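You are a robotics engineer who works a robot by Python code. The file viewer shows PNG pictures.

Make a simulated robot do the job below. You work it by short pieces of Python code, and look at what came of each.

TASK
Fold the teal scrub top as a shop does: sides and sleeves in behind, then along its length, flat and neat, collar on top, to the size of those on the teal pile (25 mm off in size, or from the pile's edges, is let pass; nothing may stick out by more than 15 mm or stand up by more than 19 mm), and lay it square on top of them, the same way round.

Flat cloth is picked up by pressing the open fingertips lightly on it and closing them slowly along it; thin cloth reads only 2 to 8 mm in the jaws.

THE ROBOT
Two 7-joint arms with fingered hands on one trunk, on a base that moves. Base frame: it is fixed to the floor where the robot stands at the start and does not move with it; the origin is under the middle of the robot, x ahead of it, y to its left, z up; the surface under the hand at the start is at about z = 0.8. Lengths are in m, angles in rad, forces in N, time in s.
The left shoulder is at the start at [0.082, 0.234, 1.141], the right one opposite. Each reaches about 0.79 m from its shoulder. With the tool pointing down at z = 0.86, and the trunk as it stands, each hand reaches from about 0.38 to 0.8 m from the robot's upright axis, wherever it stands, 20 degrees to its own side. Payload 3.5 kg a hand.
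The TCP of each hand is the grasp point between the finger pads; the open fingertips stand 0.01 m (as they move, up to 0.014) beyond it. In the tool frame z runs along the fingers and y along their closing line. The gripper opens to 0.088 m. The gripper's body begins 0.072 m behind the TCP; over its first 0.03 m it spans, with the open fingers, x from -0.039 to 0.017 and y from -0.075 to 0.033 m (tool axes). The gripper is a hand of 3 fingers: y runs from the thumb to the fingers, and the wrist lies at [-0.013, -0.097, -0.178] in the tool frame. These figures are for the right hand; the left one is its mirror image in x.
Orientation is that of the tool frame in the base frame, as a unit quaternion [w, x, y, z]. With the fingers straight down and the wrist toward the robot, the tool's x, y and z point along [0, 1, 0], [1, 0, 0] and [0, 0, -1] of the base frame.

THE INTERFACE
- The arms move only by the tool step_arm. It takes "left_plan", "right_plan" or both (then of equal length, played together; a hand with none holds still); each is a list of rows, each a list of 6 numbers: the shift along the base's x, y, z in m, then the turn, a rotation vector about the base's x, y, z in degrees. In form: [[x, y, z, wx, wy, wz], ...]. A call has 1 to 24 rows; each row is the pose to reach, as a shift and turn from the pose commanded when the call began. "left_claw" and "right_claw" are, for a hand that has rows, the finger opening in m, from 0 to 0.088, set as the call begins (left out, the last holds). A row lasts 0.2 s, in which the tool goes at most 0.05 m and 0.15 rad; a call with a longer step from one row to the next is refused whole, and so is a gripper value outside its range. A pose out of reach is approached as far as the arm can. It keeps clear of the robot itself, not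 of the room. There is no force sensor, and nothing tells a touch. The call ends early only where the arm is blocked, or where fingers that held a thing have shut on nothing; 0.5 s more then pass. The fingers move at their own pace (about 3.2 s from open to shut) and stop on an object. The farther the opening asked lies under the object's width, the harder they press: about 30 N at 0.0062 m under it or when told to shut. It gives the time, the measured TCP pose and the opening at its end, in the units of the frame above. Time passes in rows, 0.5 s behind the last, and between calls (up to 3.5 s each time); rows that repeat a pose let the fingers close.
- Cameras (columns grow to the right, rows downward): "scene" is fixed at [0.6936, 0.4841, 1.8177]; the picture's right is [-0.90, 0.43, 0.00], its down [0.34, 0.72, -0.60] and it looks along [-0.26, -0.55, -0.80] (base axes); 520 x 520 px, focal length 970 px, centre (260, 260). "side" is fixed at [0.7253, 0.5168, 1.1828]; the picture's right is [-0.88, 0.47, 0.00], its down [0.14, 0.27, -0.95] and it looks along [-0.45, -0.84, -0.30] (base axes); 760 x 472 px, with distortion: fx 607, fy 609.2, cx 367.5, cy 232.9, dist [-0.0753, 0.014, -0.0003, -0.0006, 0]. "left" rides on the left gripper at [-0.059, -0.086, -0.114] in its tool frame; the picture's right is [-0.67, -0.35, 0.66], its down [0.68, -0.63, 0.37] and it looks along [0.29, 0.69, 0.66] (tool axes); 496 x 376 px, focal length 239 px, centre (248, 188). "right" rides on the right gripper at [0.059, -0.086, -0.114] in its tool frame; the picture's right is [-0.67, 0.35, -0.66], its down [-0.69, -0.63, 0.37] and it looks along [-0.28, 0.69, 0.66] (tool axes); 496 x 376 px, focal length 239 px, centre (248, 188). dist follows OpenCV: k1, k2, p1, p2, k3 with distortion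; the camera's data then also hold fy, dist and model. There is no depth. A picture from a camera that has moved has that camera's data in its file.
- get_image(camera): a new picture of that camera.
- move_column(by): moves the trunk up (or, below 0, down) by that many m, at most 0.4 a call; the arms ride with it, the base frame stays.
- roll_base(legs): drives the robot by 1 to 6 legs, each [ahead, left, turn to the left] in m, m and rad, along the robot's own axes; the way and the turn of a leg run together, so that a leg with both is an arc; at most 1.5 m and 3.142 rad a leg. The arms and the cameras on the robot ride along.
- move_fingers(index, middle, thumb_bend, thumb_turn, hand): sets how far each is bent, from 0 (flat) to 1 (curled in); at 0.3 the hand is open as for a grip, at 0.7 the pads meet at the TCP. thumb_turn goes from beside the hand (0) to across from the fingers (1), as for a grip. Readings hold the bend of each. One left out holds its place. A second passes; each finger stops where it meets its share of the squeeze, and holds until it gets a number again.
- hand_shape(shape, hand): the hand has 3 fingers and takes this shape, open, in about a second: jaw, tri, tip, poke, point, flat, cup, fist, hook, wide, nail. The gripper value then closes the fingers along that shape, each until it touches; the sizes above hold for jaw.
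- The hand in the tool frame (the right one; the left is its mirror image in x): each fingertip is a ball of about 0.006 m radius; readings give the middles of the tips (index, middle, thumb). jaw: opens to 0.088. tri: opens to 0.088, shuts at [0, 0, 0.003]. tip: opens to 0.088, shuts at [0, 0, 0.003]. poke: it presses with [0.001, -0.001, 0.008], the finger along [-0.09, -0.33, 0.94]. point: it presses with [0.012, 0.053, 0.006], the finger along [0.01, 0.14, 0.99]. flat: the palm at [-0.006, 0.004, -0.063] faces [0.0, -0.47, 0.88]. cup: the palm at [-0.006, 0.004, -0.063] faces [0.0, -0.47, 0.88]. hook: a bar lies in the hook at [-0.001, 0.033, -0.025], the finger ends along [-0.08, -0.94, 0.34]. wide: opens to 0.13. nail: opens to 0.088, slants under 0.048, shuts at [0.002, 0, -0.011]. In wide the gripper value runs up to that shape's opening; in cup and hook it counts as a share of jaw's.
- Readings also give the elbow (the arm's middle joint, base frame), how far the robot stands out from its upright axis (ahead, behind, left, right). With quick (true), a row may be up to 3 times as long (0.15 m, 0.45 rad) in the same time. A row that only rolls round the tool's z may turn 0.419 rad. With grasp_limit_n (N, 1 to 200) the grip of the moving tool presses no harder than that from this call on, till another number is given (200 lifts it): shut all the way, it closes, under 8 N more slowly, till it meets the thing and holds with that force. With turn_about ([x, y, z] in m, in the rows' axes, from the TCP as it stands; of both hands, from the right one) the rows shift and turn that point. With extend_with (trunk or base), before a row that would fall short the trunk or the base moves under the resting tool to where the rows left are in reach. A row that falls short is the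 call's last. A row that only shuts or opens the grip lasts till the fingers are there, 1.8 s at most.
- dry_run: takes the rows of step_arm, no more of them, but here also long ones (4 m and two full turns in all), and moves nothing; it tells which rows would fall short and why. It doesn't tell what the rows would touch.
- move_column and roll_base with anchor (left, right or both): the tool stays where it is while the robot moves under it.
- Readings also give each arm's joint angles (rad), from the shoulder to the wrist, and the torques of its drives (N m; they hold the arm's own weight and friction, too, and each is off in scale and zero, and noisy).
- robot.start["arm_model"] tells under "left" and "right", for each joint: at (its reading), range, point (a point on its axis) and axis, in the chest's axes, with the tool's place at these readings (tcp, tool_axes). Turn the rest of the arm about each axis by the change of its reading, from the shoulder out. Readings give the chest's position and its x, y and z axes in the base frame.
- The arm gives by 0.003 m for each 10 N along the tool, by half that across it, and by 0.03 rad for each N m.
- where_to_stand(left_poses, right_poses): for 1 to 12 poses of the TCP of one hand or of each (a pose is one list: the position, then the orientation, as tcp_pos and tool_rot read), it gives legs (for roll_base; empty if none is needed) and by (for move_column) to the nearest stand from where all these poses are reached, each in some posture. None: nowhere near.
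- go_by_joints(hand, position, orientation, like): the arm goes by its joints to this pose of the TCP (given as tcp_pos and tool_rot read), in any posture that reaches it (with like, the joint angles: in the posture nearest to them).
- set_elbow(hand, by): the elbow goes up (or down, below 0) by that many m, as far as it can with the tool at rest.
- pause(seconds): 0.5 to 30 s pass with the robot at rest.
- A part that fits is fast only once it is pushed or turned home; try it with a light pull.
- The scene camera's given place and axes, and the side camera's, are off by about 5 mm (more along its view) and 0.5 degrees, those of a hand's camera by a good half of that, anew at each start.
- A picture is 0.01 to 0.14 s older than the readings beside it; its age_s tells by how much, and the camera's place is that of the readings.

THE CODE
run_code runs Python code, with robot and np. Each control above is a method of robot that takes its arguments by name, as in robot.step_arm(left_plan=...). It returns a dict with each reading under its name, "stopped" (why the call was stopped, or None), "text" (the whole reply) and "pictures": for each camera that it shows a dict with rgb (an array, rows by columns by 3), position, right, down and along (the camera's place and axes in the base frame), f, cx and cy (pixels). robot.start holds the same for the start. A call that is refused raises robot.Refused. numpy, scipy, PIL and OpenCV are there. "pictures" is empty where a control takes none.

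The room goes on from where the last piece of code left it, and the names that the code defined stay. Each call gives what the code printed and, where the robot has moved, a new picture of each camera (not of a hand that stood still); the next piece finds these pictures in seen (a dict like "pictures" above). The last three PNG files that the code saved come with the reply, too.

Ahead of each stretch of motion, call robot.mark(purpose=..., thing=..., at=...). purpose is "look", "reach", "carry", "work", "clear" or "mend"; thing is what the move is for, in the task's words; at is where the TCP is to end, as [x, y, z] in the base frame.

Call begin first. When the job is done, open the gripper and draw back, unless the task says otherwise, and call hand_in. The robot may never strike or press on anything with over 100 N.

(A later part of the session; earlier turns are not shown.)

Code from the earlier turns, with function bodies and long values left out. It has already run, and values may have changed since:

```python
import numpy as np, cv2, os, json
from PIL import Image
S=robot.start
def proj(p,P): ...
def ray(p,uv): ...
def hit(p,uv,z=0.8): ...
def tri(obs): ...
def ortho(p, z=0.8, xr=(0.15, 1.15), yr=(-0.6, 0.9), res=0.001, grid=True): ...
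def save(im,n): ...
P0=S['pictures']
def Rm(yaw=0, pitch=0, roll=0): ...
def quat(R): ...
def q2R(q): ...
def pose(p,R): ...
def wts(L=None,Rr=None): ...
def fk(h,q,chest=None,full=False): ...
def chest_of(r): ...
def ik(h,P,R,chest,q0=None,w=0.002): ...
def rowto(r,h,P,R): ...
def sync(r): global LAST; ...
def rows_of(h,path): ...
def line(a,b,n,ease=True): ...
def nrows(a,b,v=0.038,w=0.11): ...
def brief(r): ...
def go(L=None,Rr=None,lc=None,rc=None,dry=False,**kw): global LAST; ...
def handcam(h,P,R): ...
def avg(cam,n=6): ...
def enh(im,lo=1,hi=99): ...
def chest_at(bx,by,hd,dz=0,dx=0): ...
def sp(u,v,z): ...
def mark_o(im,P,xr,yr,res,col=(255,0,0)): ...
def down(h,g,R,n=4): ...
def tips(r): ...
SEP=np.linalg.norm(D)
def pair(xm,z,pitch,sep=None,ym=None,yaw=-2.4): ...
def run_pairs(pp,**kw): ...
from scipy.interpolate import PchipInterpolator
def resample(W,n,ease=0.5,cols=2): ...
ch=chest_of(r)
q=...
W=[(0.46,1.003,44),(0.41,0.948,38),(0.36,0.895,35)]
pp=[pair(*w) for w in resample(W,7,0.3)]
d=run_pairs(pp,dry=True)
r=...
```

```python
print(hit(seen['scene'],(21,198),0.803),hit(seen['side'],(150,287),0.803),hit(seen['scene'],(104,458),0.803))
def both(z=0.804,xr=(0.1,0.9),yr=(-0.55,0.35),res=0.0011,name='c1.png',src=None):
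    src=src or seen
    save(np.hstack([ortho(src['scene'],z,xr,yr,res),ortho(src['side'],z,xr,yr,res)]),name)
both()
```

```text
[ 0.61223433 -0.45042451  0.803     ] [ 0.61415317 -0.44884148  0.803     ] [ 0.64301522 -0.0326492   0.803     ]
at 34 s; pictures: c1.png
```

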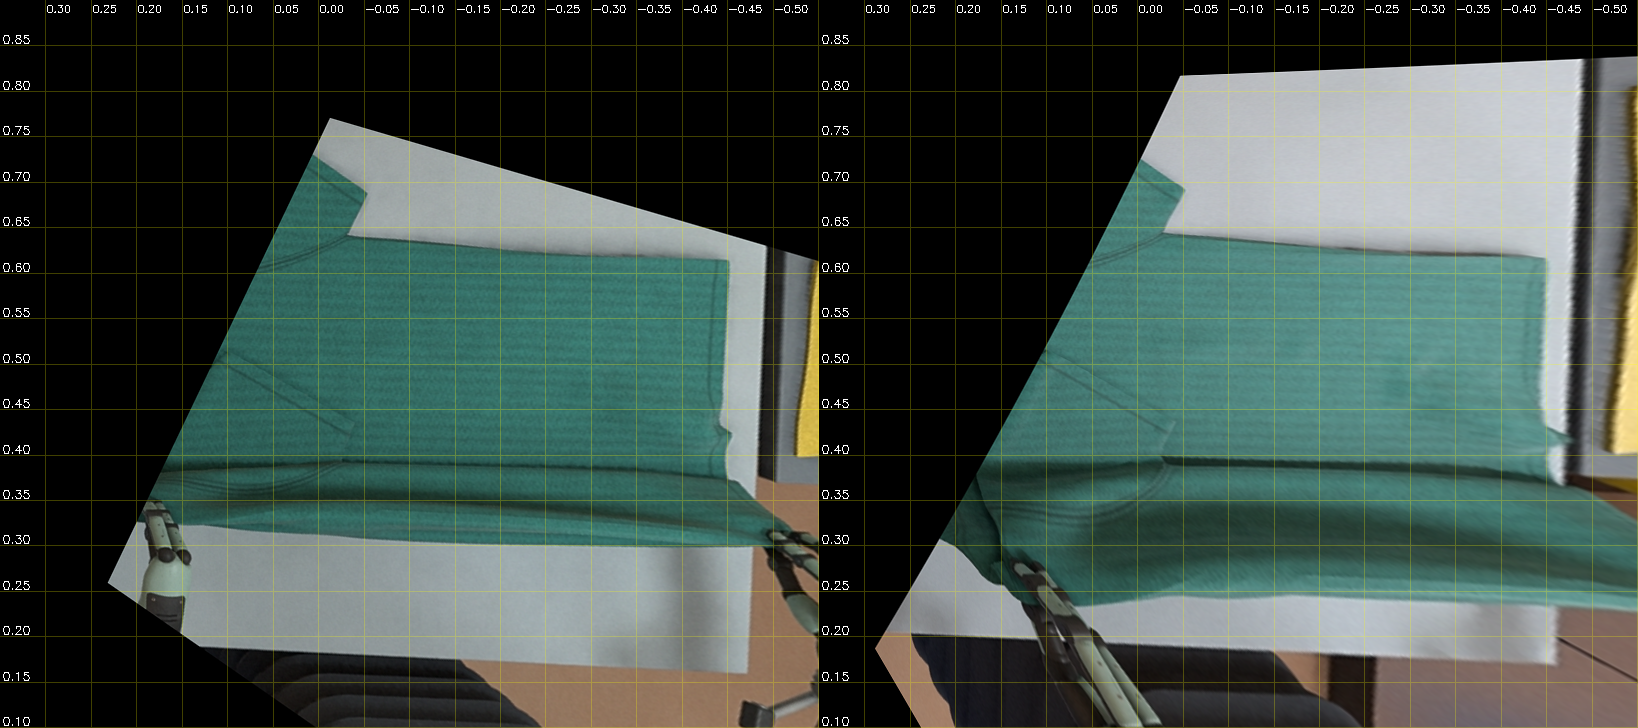

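```python
W=[(0.36,0.895,35),(0.305,0.845,38),(0.28,0.83,40),(0.258,0.826,40)]
pp=[pair(*w,sep=SEP+0.002) for w in resample(W,8,0.5)]
robot.mark(purpose='work',thing='teal scrub top, lay it face down with the first side folded in',at=pp[-1][0][0].tolist())
d=run_pairs(pp,dry=True)
if 'every row' in d['text']:
    r=run_pairs(pp);tips(r)
```

```text
every row is in reach
left fingertips at the last pose, as now bent (base frame): [[0.277, 0.2, 0.825], [0.278, 0.214, 0.824], [0.266, 0.206, 0.817]]
right fingertips at the last pose, as now bent (base frame): [[0.249, -0.405, 0.825], [0.248, -0.42, 0.825], [0.238, -0.409, 0.817]]
!! left off target [0.0733 0.0018 0.0388]
clock: 35.5
left_tcp_pos: [0.3442, 0.2058, 0.8648]
left_tool_rot: [0.224, 0.687, 0.657, 0.214]
left_width: 0.0
left_shape: jaw
left_bend: [0.7, 0.7, 0.68, 1.0]
left_fingertips: [[-0.0047, 0.0035, 0.0037], [0.0095, 0.0033, 0.0052], [0.0, -0.0106, 0.0033]]
left_joint angles: [-0.337, 0.93, -0.497, 2.035, -0.855, -0.667, 1.967]
left_joint torques: [0.94, 5.25, 3.37, 3.95, 0.0, -0.24, -0.03]
left_elbow: [-0.054, 0.37, 1.078]
right_tcp_pos: [0.315, -0.4103, 0.8641]
right_tool_rot: [0.222, 0.685, 0.658, 0.218]
right_width: 0.0
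right_shape: jaw
right_bend: [0.69, 0.71, 0.68, 1.0]
right_fingertips: [[
!! right off target [0.0699 0.0007 0.0381]
clock: 35.5
left_tcp_pos: [0.3442, 0.2058, 0.8648]
left_tool_rot: [0.224, 0.687, 0.657, 0.214]
left_width: 0.0
left_shape: jaw
left_bend: [0.7, 0.7, 0.68, 1.0]
left_fingertips: [[-0.0047, 0.0035, 0.0037], [0.0095, 0.0033, 0.0052], [0.0, -0.0106, 0.0033]]
left_joint angles: [-0.337, 0.93, -0.497, 2.035, -0.855, -0.667, 1.967]
left_joint torques: [0.94, 5.25, 3.37, 3.95, 0.0, -0.24, -0.03]
left_elbow: [-0.054, 0.37, 1.078]
right_tcp_pos: [0.315, -0.4103, 0.8641]
right_tool_rot: [0.222, 0.685, 0.658, 0.218]
right_width: 0.0
right_shape: jaw
right_bend: [0.69, 0.71, 0.68, 1.0]
right_fingertips: [[
stopped: stopped in row 5 (left hand): the arm was blocked; the commanded pose is now the measured one t 35.5
  left [0.3442 0.2058 0.8648] w 0.0 q [-0.34  0.93 -0.5   2.04 -0.86 -0.67  1.97] elb [-0.054, 0.37, 1.078] tq [0.94, 5.25, 3.37, 3.95, 0.0, -0.24, -0.03]
  right [ 0.315  -0.4103  0.8641] w 0.0 q [-0.51  0.33 -0.1   2.06 -0.09 -0.26  0.52] elb [-0.151, -0.426, 1.004] tq [-1.53, 3.46, 2.66, 5.03, -0.11, 0.41, -0.07]
  base [-0.0228, -0.1025, -0.037] chest [-0.0377, -0.1023, 1.26] [0.9985, -0.0367, -0.0398] [-0.335, 0.119] [0.37, 0.25, 0.55, 0.38]
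left [[-0.0047, 0.0035, 0.0037], [0.0095, 0.0033, 0.0052], [0.0, -0.0106, 0.0033]] [0.7, 0.7, 0.68, 1.0] [0. 0. 0.] [0. 0. 0.]
right [[0.0058, 0.0028, 0.004], [-0.0099, 0.0018, 0.0039], [0.0015, -0.0118, 0.0029]] [0.69, 0.71, 0.68, 1.0] [0. 0. 0.] [0. 0. 0.]
at 36 s; pictures: scene, right, left, side
```

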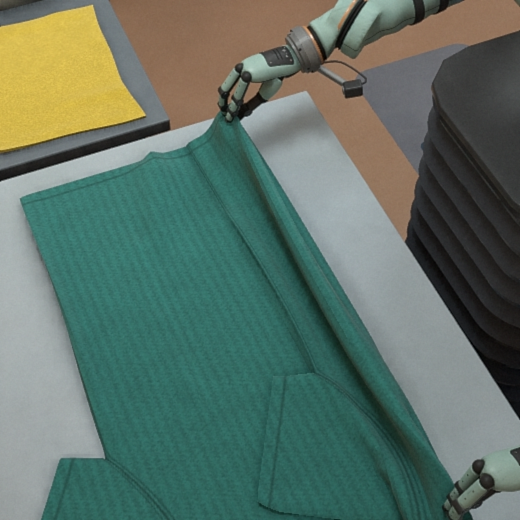

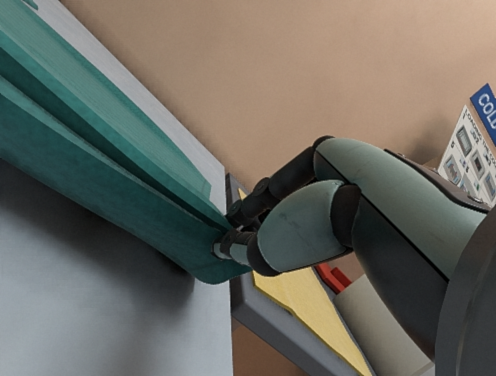

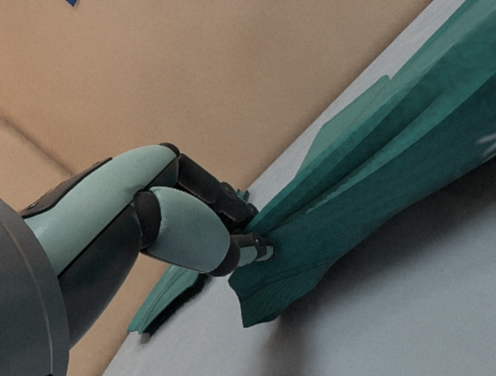

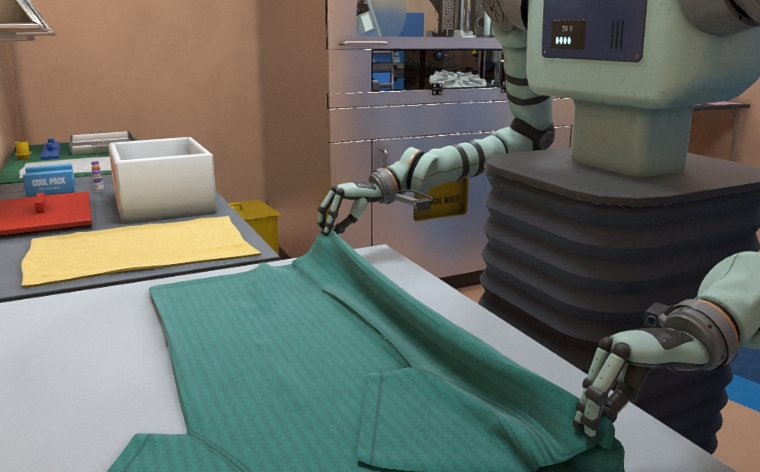

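```python
robot.mark(purpose='mend',thing='teal scrub top, go on laying it down after the stop',at=[0.271,0.203,0.825])
r=robot.set_elbow(hand='left',by=0.08); brief(r); LAST=r
W=[(0.33,0.8645,36),(0.30,0.841,33),(0.28,0.829,31),(0.258,0.825,30)]
pp=[pair(*w,sep=SEP-0.002) for w in resample(W,7,0.5)]
d=run_pairs(pp,dry=True)
if 'every row' in d['text']:
    r=run_pairs(pp);tips(r)
```

```text
stopped: None t 37.9
  left [0.3445 0.2061 0.8655] w 0.0 q [ 0.26  1.29 -1.34  2.06 -0.66 -1.28  2.57] elb [0.076, 0.413, 1.155] tq [2.9, 6.59, 3.1, 2.81, -0.07, -0.28, -0.02]
  right [ 0.315  -0.4105  0.8638] w 0.0 q [-0.51  0.33 -0.1   2.06 -0.09 -0.26  0.52] elb [-0.151, -0.426, 1.005] tq [-0.86, 2.8, 2.61, 4.95, -0.04, 0.33, -0.02]
  base [-0.0228, -0.1024, -0.037] chest [-0.0373, -0.1019, 1.2602] [0.9985, -0.0367, -0.04] [-0.335, 0.119] [0.37, 0.24, 0.58, 0.38]
every row is in reach
left fingertips at the last pose, as now bent (base frame): [[0.275, 0.197, 0.823], [0.276, 0.211, 0.822], [0.262, 0.203, 0.817]]
right fingertips at the last pose, as now bent (base frame): [[0.25, -0.403, 0.823], [0.248, -0.418, 0.823], [0.237, -0.408, 0.817]]
stopped: None t 40.2
  left [0.2699 0.202  0.8252] w 0.0 q [ 0.14  1.26 -1.41  2.07 -0.7  -1.34  2.59] elb [0.05, 0.412, 1.141] tq [2.19, 5.96, 1.61, 2.82, -0.11, -0.21, -0.02]
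  right [ 0.2445 -0.4095  0.8252] w 0.0 q [-0.68  0.32 -0.12  2.05 -0.13 -0.17  0.48] elb [-0.198, -0.414, 1.032] tq [-2.77, 3.62, 2.23, 4.72, 0.01, 0.22, -0.03]
  base [-0.0227, -0.1024, -0.037] chest [-0.0385, -0.1017, 1.2608] [0.9986, -0.0368, -0.0387] [-0.335, 0.119] [0.3, 0.25, 0.58, 0.37]
left [[-0.0047, 0.0035, 0.0037], [0.0091, 0.0015, 0.0052], [0.0, -0.0106, 0.0033]] [0.7, 0.7, 0.68, 1.0] [-0.2  -0.35 -0.  ] [-0.0009 -0.0001  0.0002]
right [[0.0058, 0.0028, 0.004], [-0.0099, 0.0018, 0.0039], [0.0015, -0.0118, 0.0029]] [0.69, 0.71, 0.68, 1.0] [-0.13 -0.43  0.02] [-0.0007 -0.0004  0.0002]
at 40 s; pictures: scene, right, left, side
```

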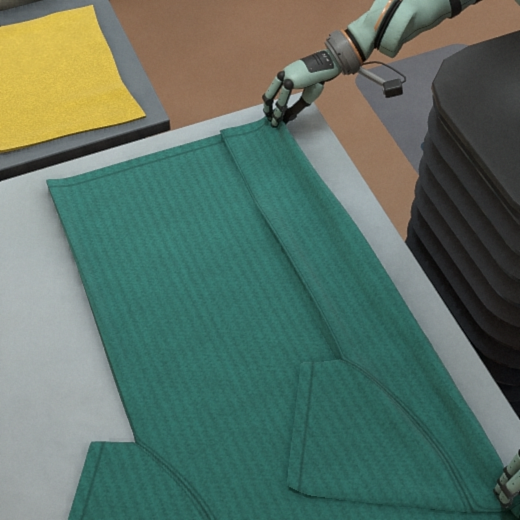

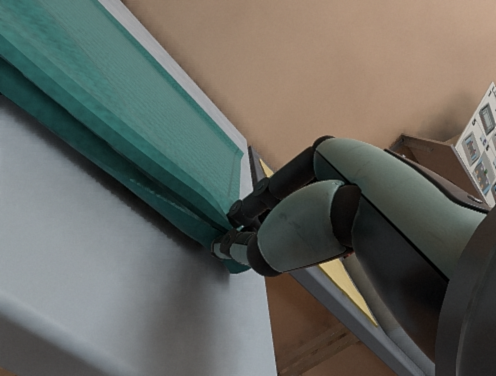

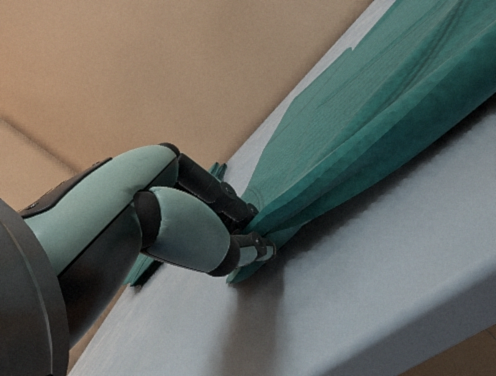

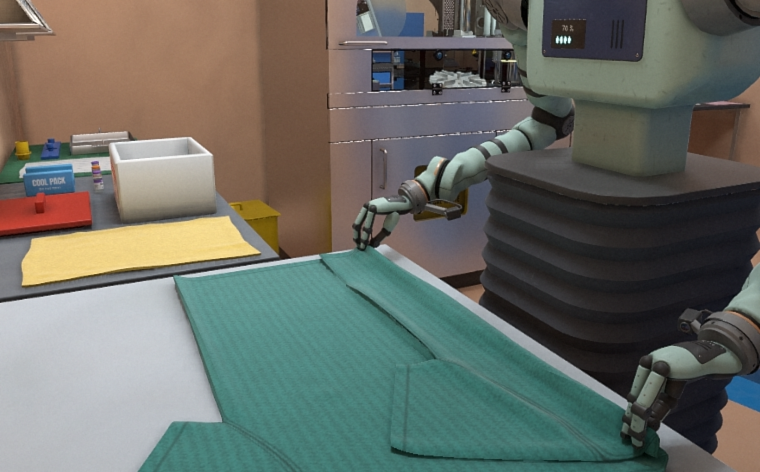

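```python
both()
Image.fromarray(enh(seen['right']['rgb'][0:300,0:300])).resize((900,900),Image.BICUBIC).save('c2.png')
Image.fromarray(enh(seen['left']['rgb'][0:320,196:496])).resize((900,960),Image.BICUBIC).save('c3.png')
```

```text
at 40 s; pictures: c1.png, c2.png, c3.png
```

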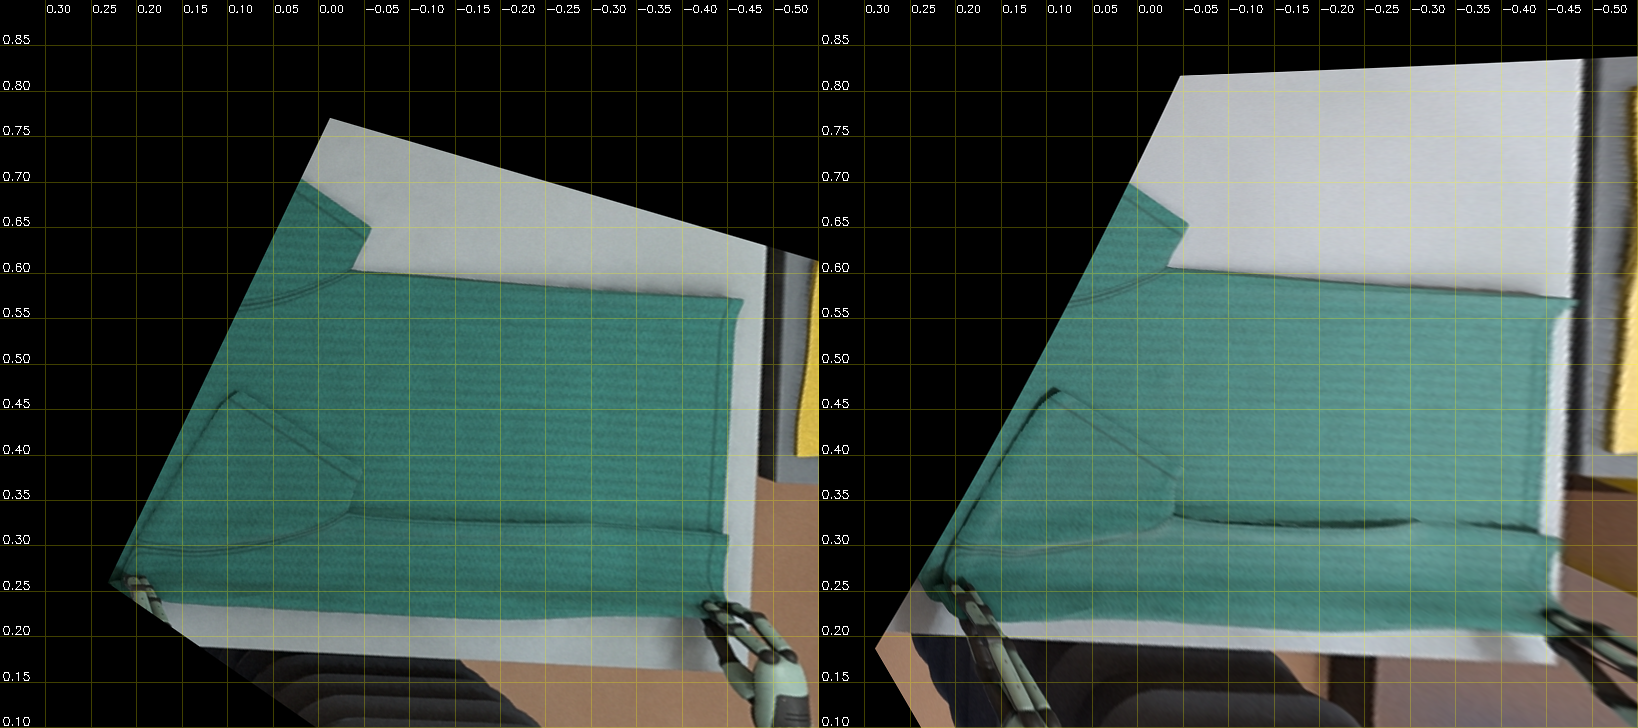

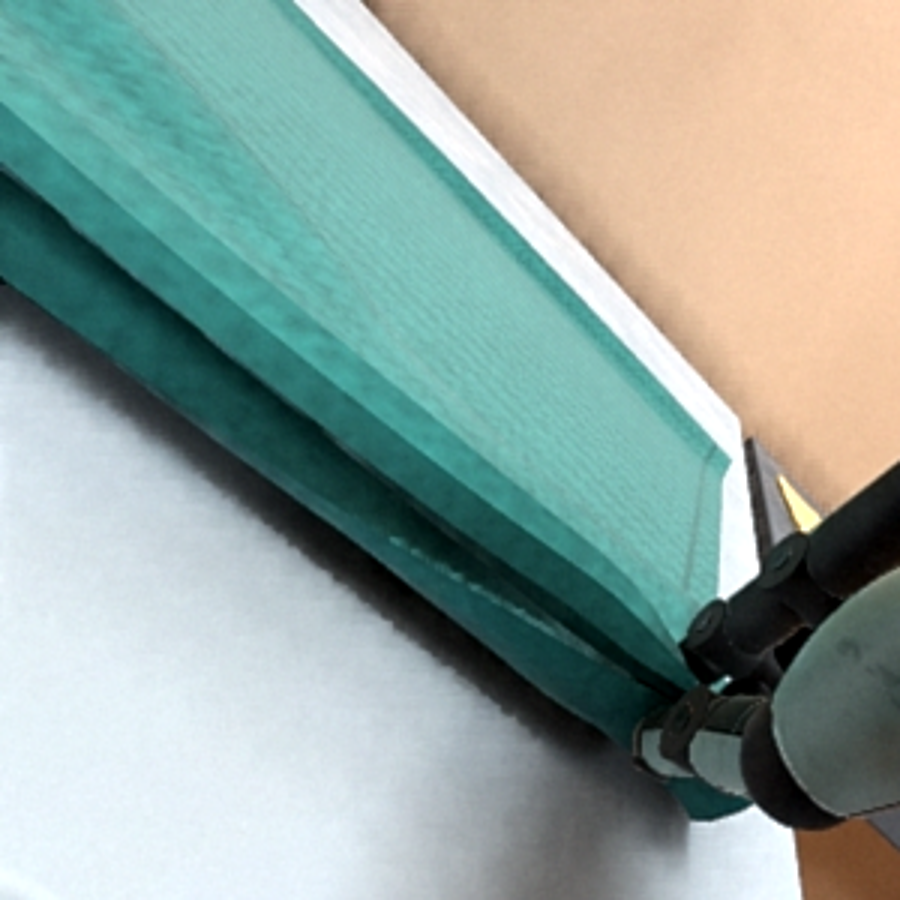

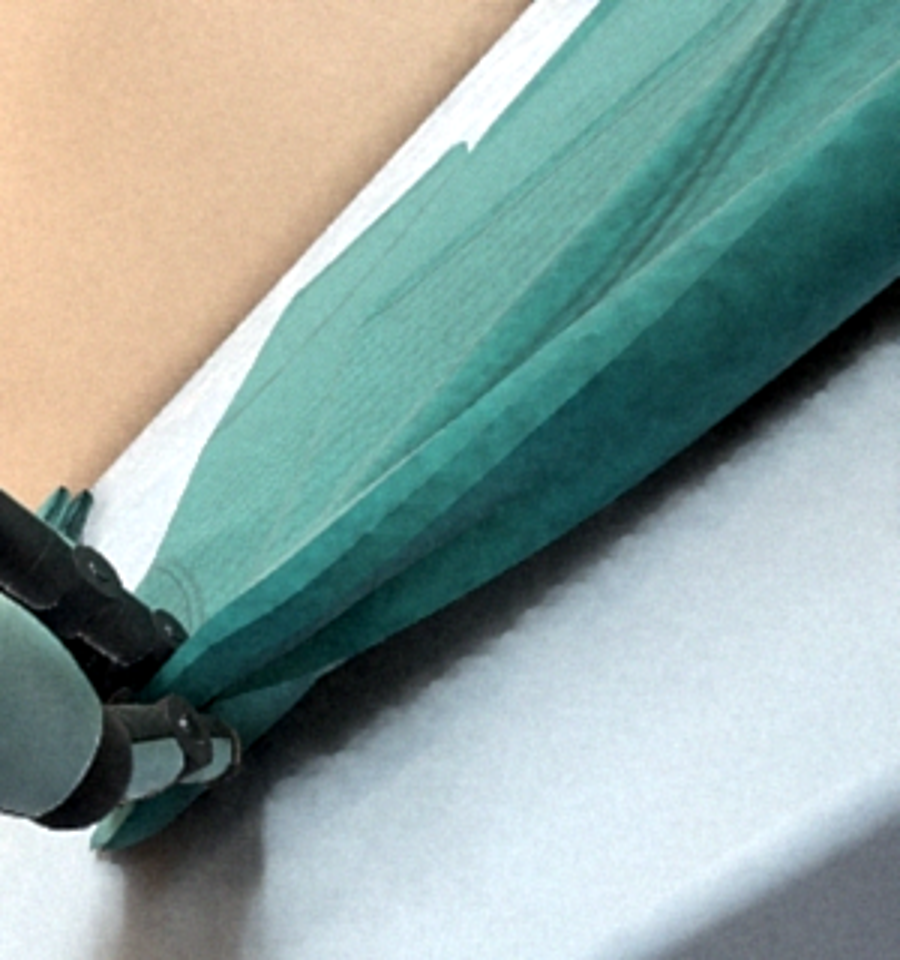

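```python
robot.mark(purpose='clear',thing='teal scrub top',at=[0.27,0.2,0.91])
s=SEP-0.002
pp=[pair(0.258,0.825,30,s)]*5+[pair(0.256,0.827,30,s),pair(0.252,0.832,30,s),pair(0.246,0.842,29,s),pair(0.243,0.858,26,s),pair(0.248,0.88,22,s),pair(0.26,0.90,17,s),pair(0.275,0.915,13,s)]
d=run_pairs(pp,dry=True)
r=run_pairs(pp,lc=0.04,rc=0.04);tips(r)
both()
```

```text
every row is in reach
left fingertips at the last pose, as now bent (base frame): [[0.291, 0.197, 0.912], [0.291, 0.211, 0.911], [0.277, 0.203, 0.91]]
right fingertips at the last pose, as now bent (base frame): [[0.266, -0.403, 0.912], [0.264, -0.418, 0.912], [0.252, -0.407, 0.91]]
stopped: None t 44.1
  left [0.2878 0.2019 0.9156] w 0.0403 q [ 0.39  1.58 -1.35  2.46 -0.07 -1.16  2.22] elb [0.077, 0.432, 1.246] tq [2.95, 5.75, 2.57, 2.38, -0.19, -0.19, 0.03]
  right [ 0.2612 -0.4088  0.9148] w 0.0407 q [-0.51  0.58 -0.08  2.45  0.46 -1.12  0.75] elb [-0.149, -0.495, 1.037] tq [-1.54, 4.11, 3.05, 4.34, -0.21, 0.33, -0.07]
  base [-0.0228, -0.1024, -0.037] chest [-0.0382, -0.1019, 1.2607] [0.9986, -0.0368, -0.039] [-0.335, 0.119] [0.34, 0.25, 0.61, 0.47]
left [[-0.0046, 0.0267, 0.0035], [0.0092, 0.0257, 0.0023], [-0.0005, -0.026, 0.0025]] [0.52, 0.51, 0.52, 1.0] [-0.05 -0.32 -0.05] [-0.     -0.0002  0.0006]
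right [[0.0052, 0.026, 0.004], [-0.0084, 0.0259, 0.0038], [0.001, -0.0272, 0.0026]] [0.52, 0.52, 0.51, 1.0] [ 0.1  -0.16  0.05] [-0.001   0.0003 -0.0002]
at 44 s; pictures: scene, right, left, side, c1.png
```

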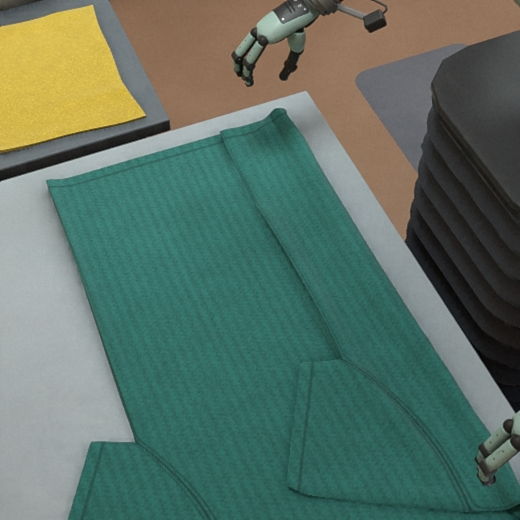

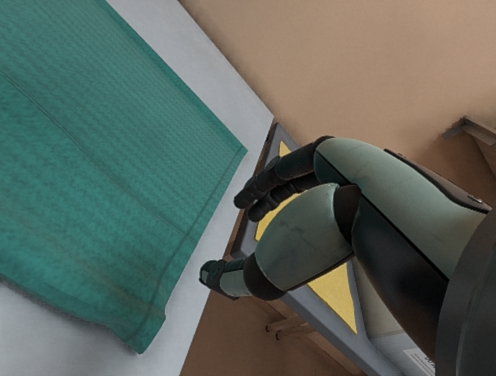

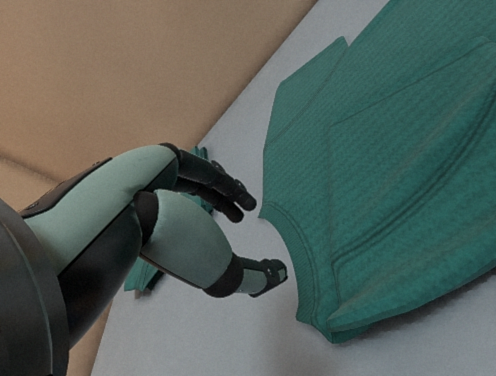

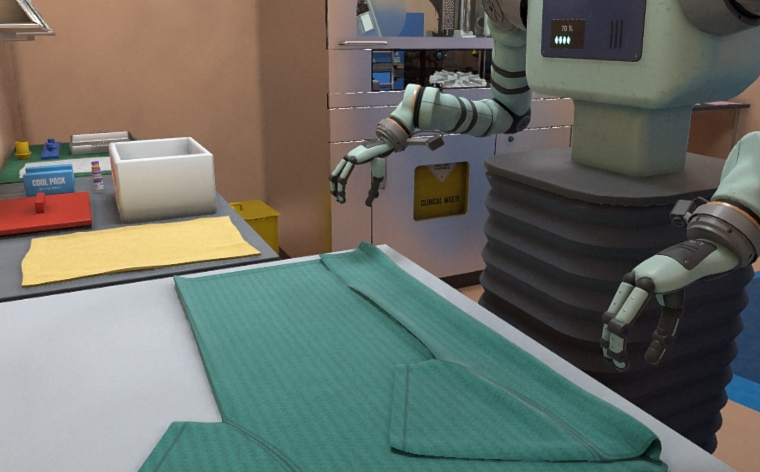

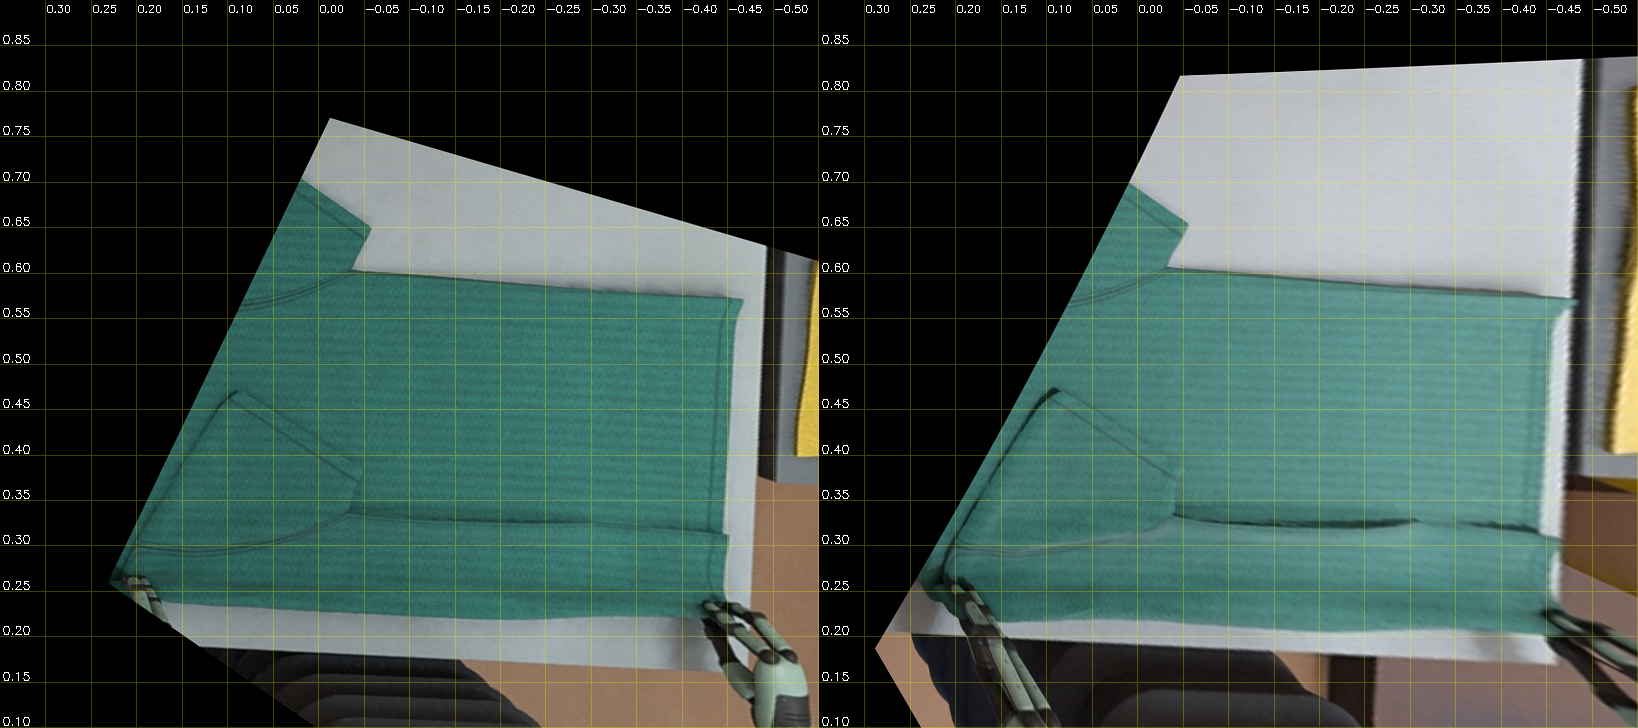

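```python
def fresh(n=4): return {c:avg(c,n) for c in ['left','right','side','scene']}
P4=fresh()
xr=(0.12,0.8);yr=(-0.52,0.36);res=0.0011
save(np.vstack([np.hstack([ortho(P4['scene'],0.804,xr,yr,res),ortho(P4['side'],0.804,xr,yr,res)]),np.hstack([ortho(P4['left'],0.804,xr,yr,res),ortho(P4['right'],0.804,xr,yr,res)])]),'c1.png')
def crop(p,x0,y0,x1,y1,k,name,e=True):
    im=p['rgb'][y0:y1,x0:x1]
    if e:
        g=im.astype(float)/255; m=np.percentile(g[...,1],60); im=np.clip((g/m*0.55)**1.2*255,0,255).astype(np.uint8)
    im=Image.fromarray(im).resize(((x1-x0)*k,(y1-y0)*k),Image.BICUBIC)
    if name: im.save(name)
    return np.array(im)
crop(P4['side'],140,220,690,472,3,'c2.png')
save(np.hstack([crop(P4['left'],216,76,496,376,3,None),crop(P4['right'],0,76,280,376,3,None)]),'c3.png')
```

```text
at 44 s; pictures: c1.png, c2.png, c3.png
```

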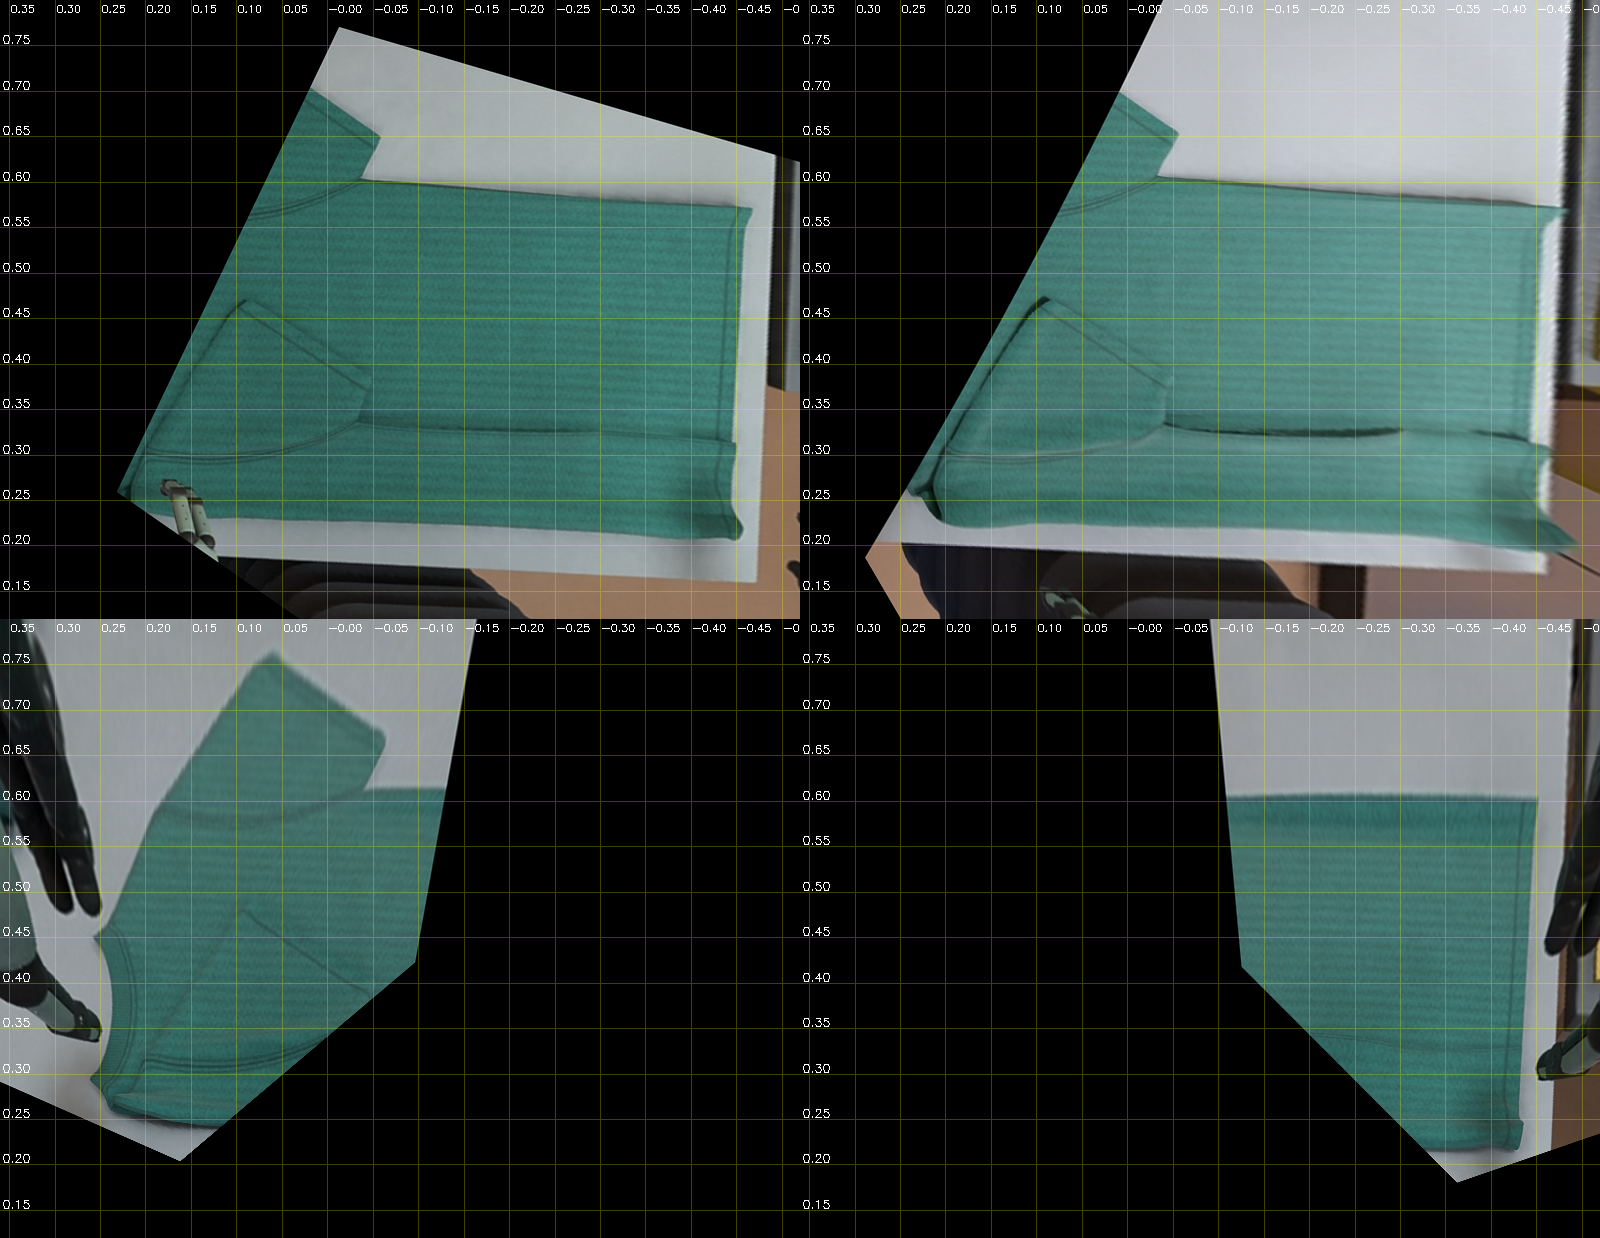

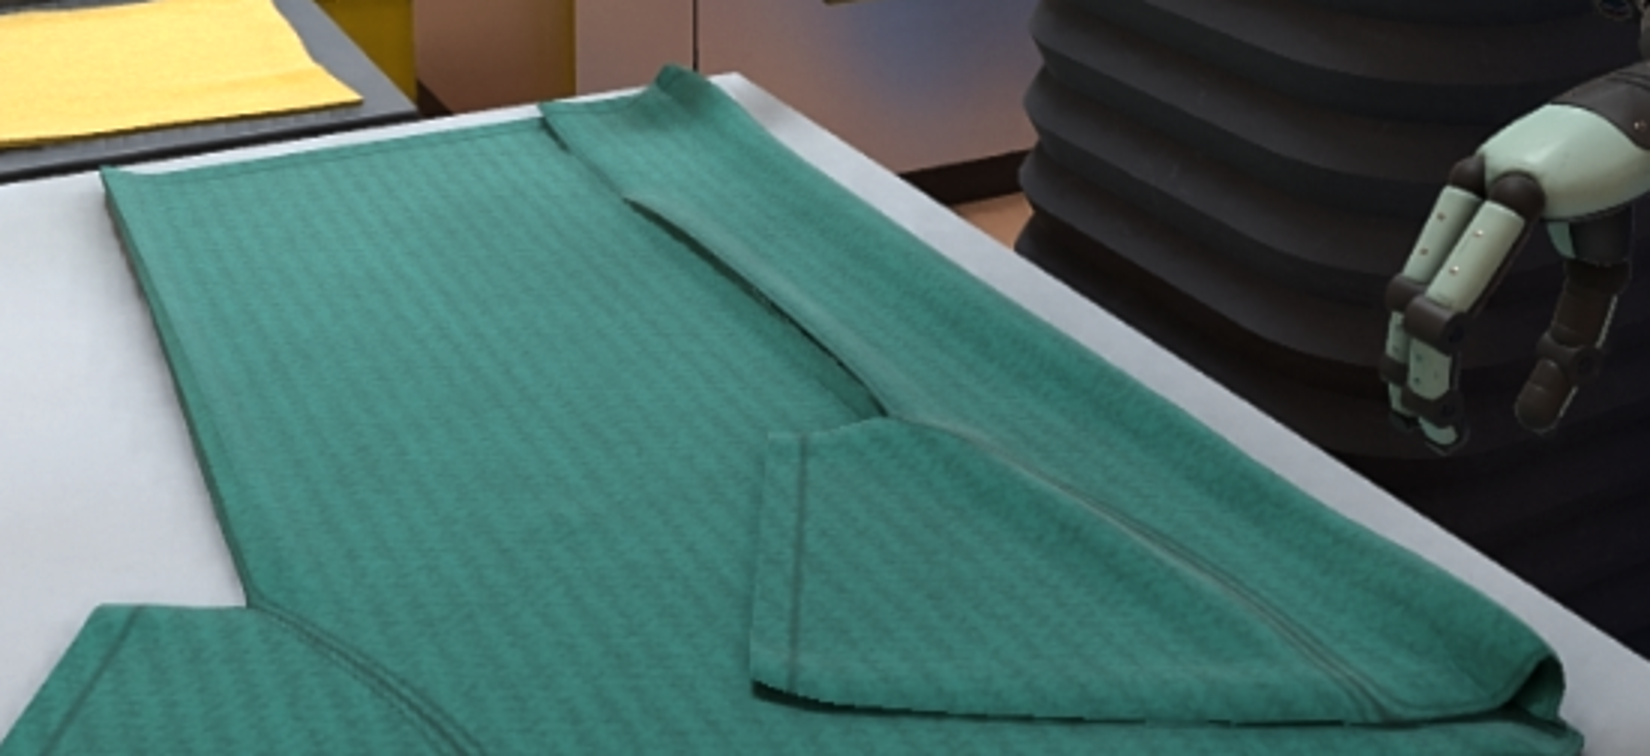

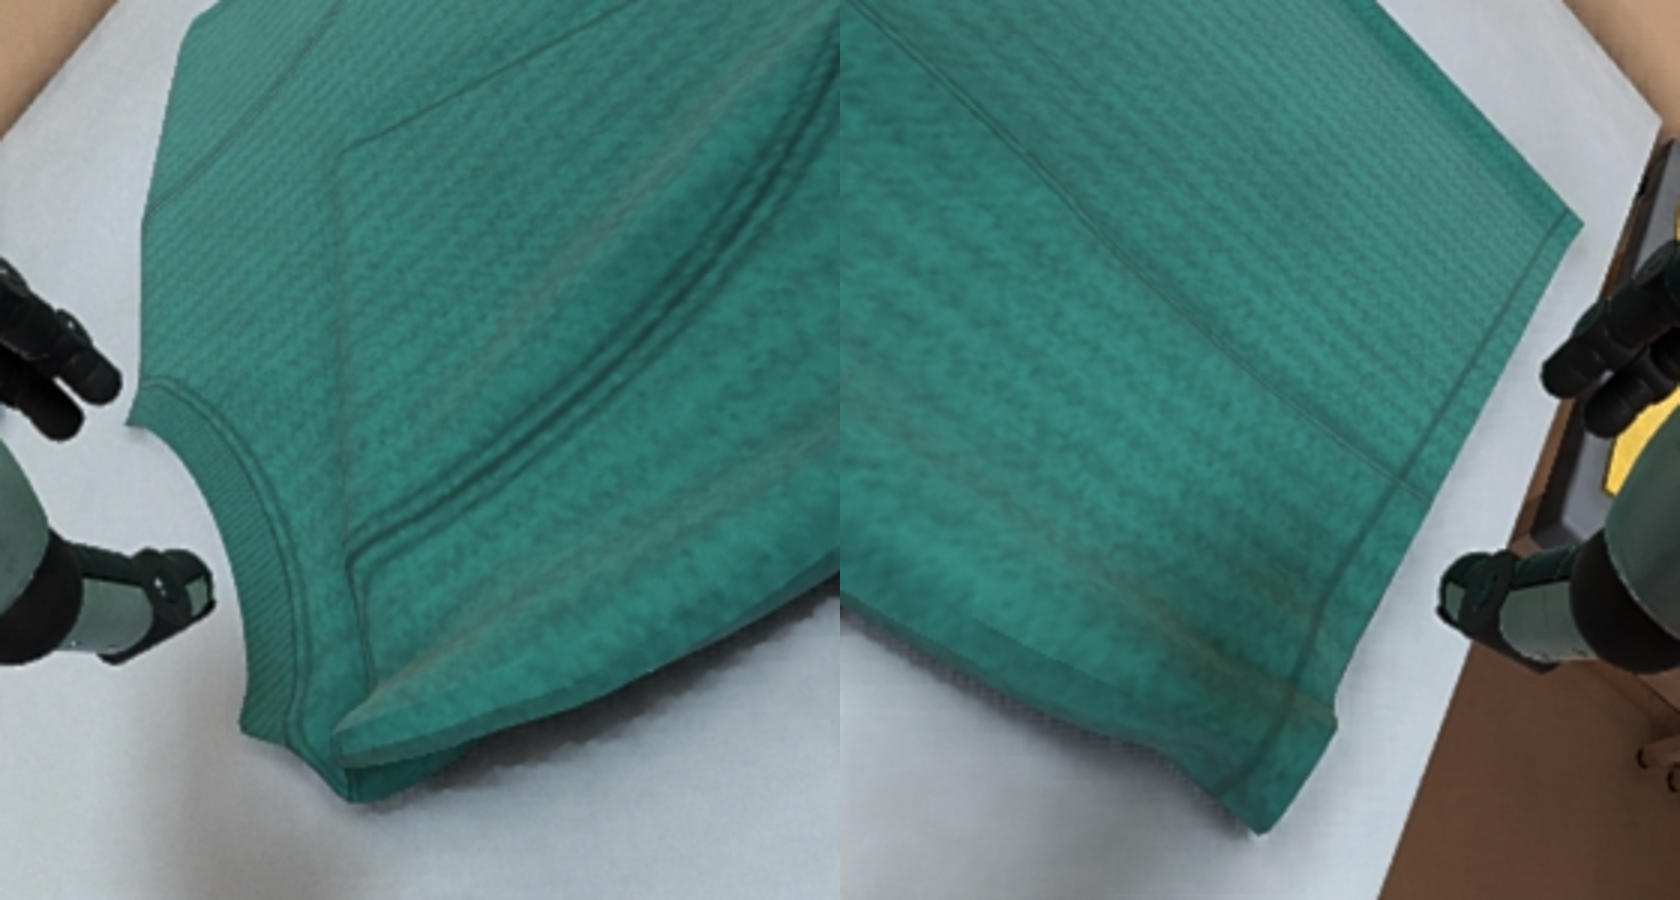

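```python
print('hem loop',tri([(P4['side'],(363,242)),(P4['scene'],(280,108))]))
print('sh loop',tri([(P4['side'],(655,438)),(P4['left'],(328,321))]))
print('far hem',tri([(P4['side'],(173.5,275.5)),(P4['right'],(247,150)),(P4['scene'],(47,180))]))
print('sleeve tip',tri([(P4['side'],(390.5,447)),(P4['left'],(329,126)),(P4['scene'],(288,487))]))
print('flap hem',tri([(P4['side'],(320,254.5)),(P4['right'],(198,241)),(P4['scene'],(220,130))]))
# fingertip overlay for calibration
def tipsW(r,h): 
    return np.array(r[h+'_tcp_pos'])+np.array(r[h+'_fingertips'])@q2R(r[h+'_tool_rot']).T
def tipcrop(p,r,h,k=6,w=45):
    uv,z=proj(p,tipsW(r,h)); c=uv.mean(0).astype(int)
    im=cv2.copyMakeBorder(p['rgb'],200,200,200,200,cv2.BORDER_CONSTANT)
    x0,y0=c[0]-w,c[1]-w
    im=im[y0+200:y0+200+2*w,x0+200:x0+200+2*w]; im=(255*(im/255.)**0.7).astype(np.uint8)
    im=cv2.resize(im,None,fx=k,fy=k,interpolation=cv2.INTER_CUBIC)
    for (u,v),zz in zip(uv,z): cv2.circle(im,(int((u-x0+0.5)*k),int((v-y0+0.5)*k)),int(0.006*p['f']/zz*k),(255,0,0),1)
    return im
R4=LAST
save(np.vstack([np.hstack([tipcrop(P4['scene'],R4,'right'),tipcrop(P4['side'],R4,'right'),tipcrop(P4['side'],R4,'left')]),np.hstack([tipcrop(P0['scene'],S,'right'),tipcrop(P4['left'],R4,'left'),tipcrop(P4['right'],R4,'right')])]),'c1.png')
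```

```text
hem loop (array([ 0.22380195, -0.43946574,  0.82175564]), [np.float64(0.004002808250221074), np.float64(0.004002808250221039)])
sh loop (array([0.26283929, 0.22365179, 0.82862208]), [np.float64(0.001052458903048048), np.float64(0.0010524589030479793)])
far hem (array([ 0.57354363, -0.44645293,  0.81828868]), [np.float64(0.0023862262155129534), np.float64(0.003405223047639007), np.float64(0.004796595907884416)])
sleeve tip (array([0.47345471, 0.09301024, 0.80993554]), [np.float64(0.0019100501720861742), np.float64(0.0017072271897982032), np.float64(0.0021271239800230994)])
flap hem (array([ 0.31965841, -0.43002844,  0.81924239]), [np.float64(0.00310782026883954), np.float64(0.002762673119308272), np.float64(0.005111051197444821)])
at 44 s; pictures: c1.png
```

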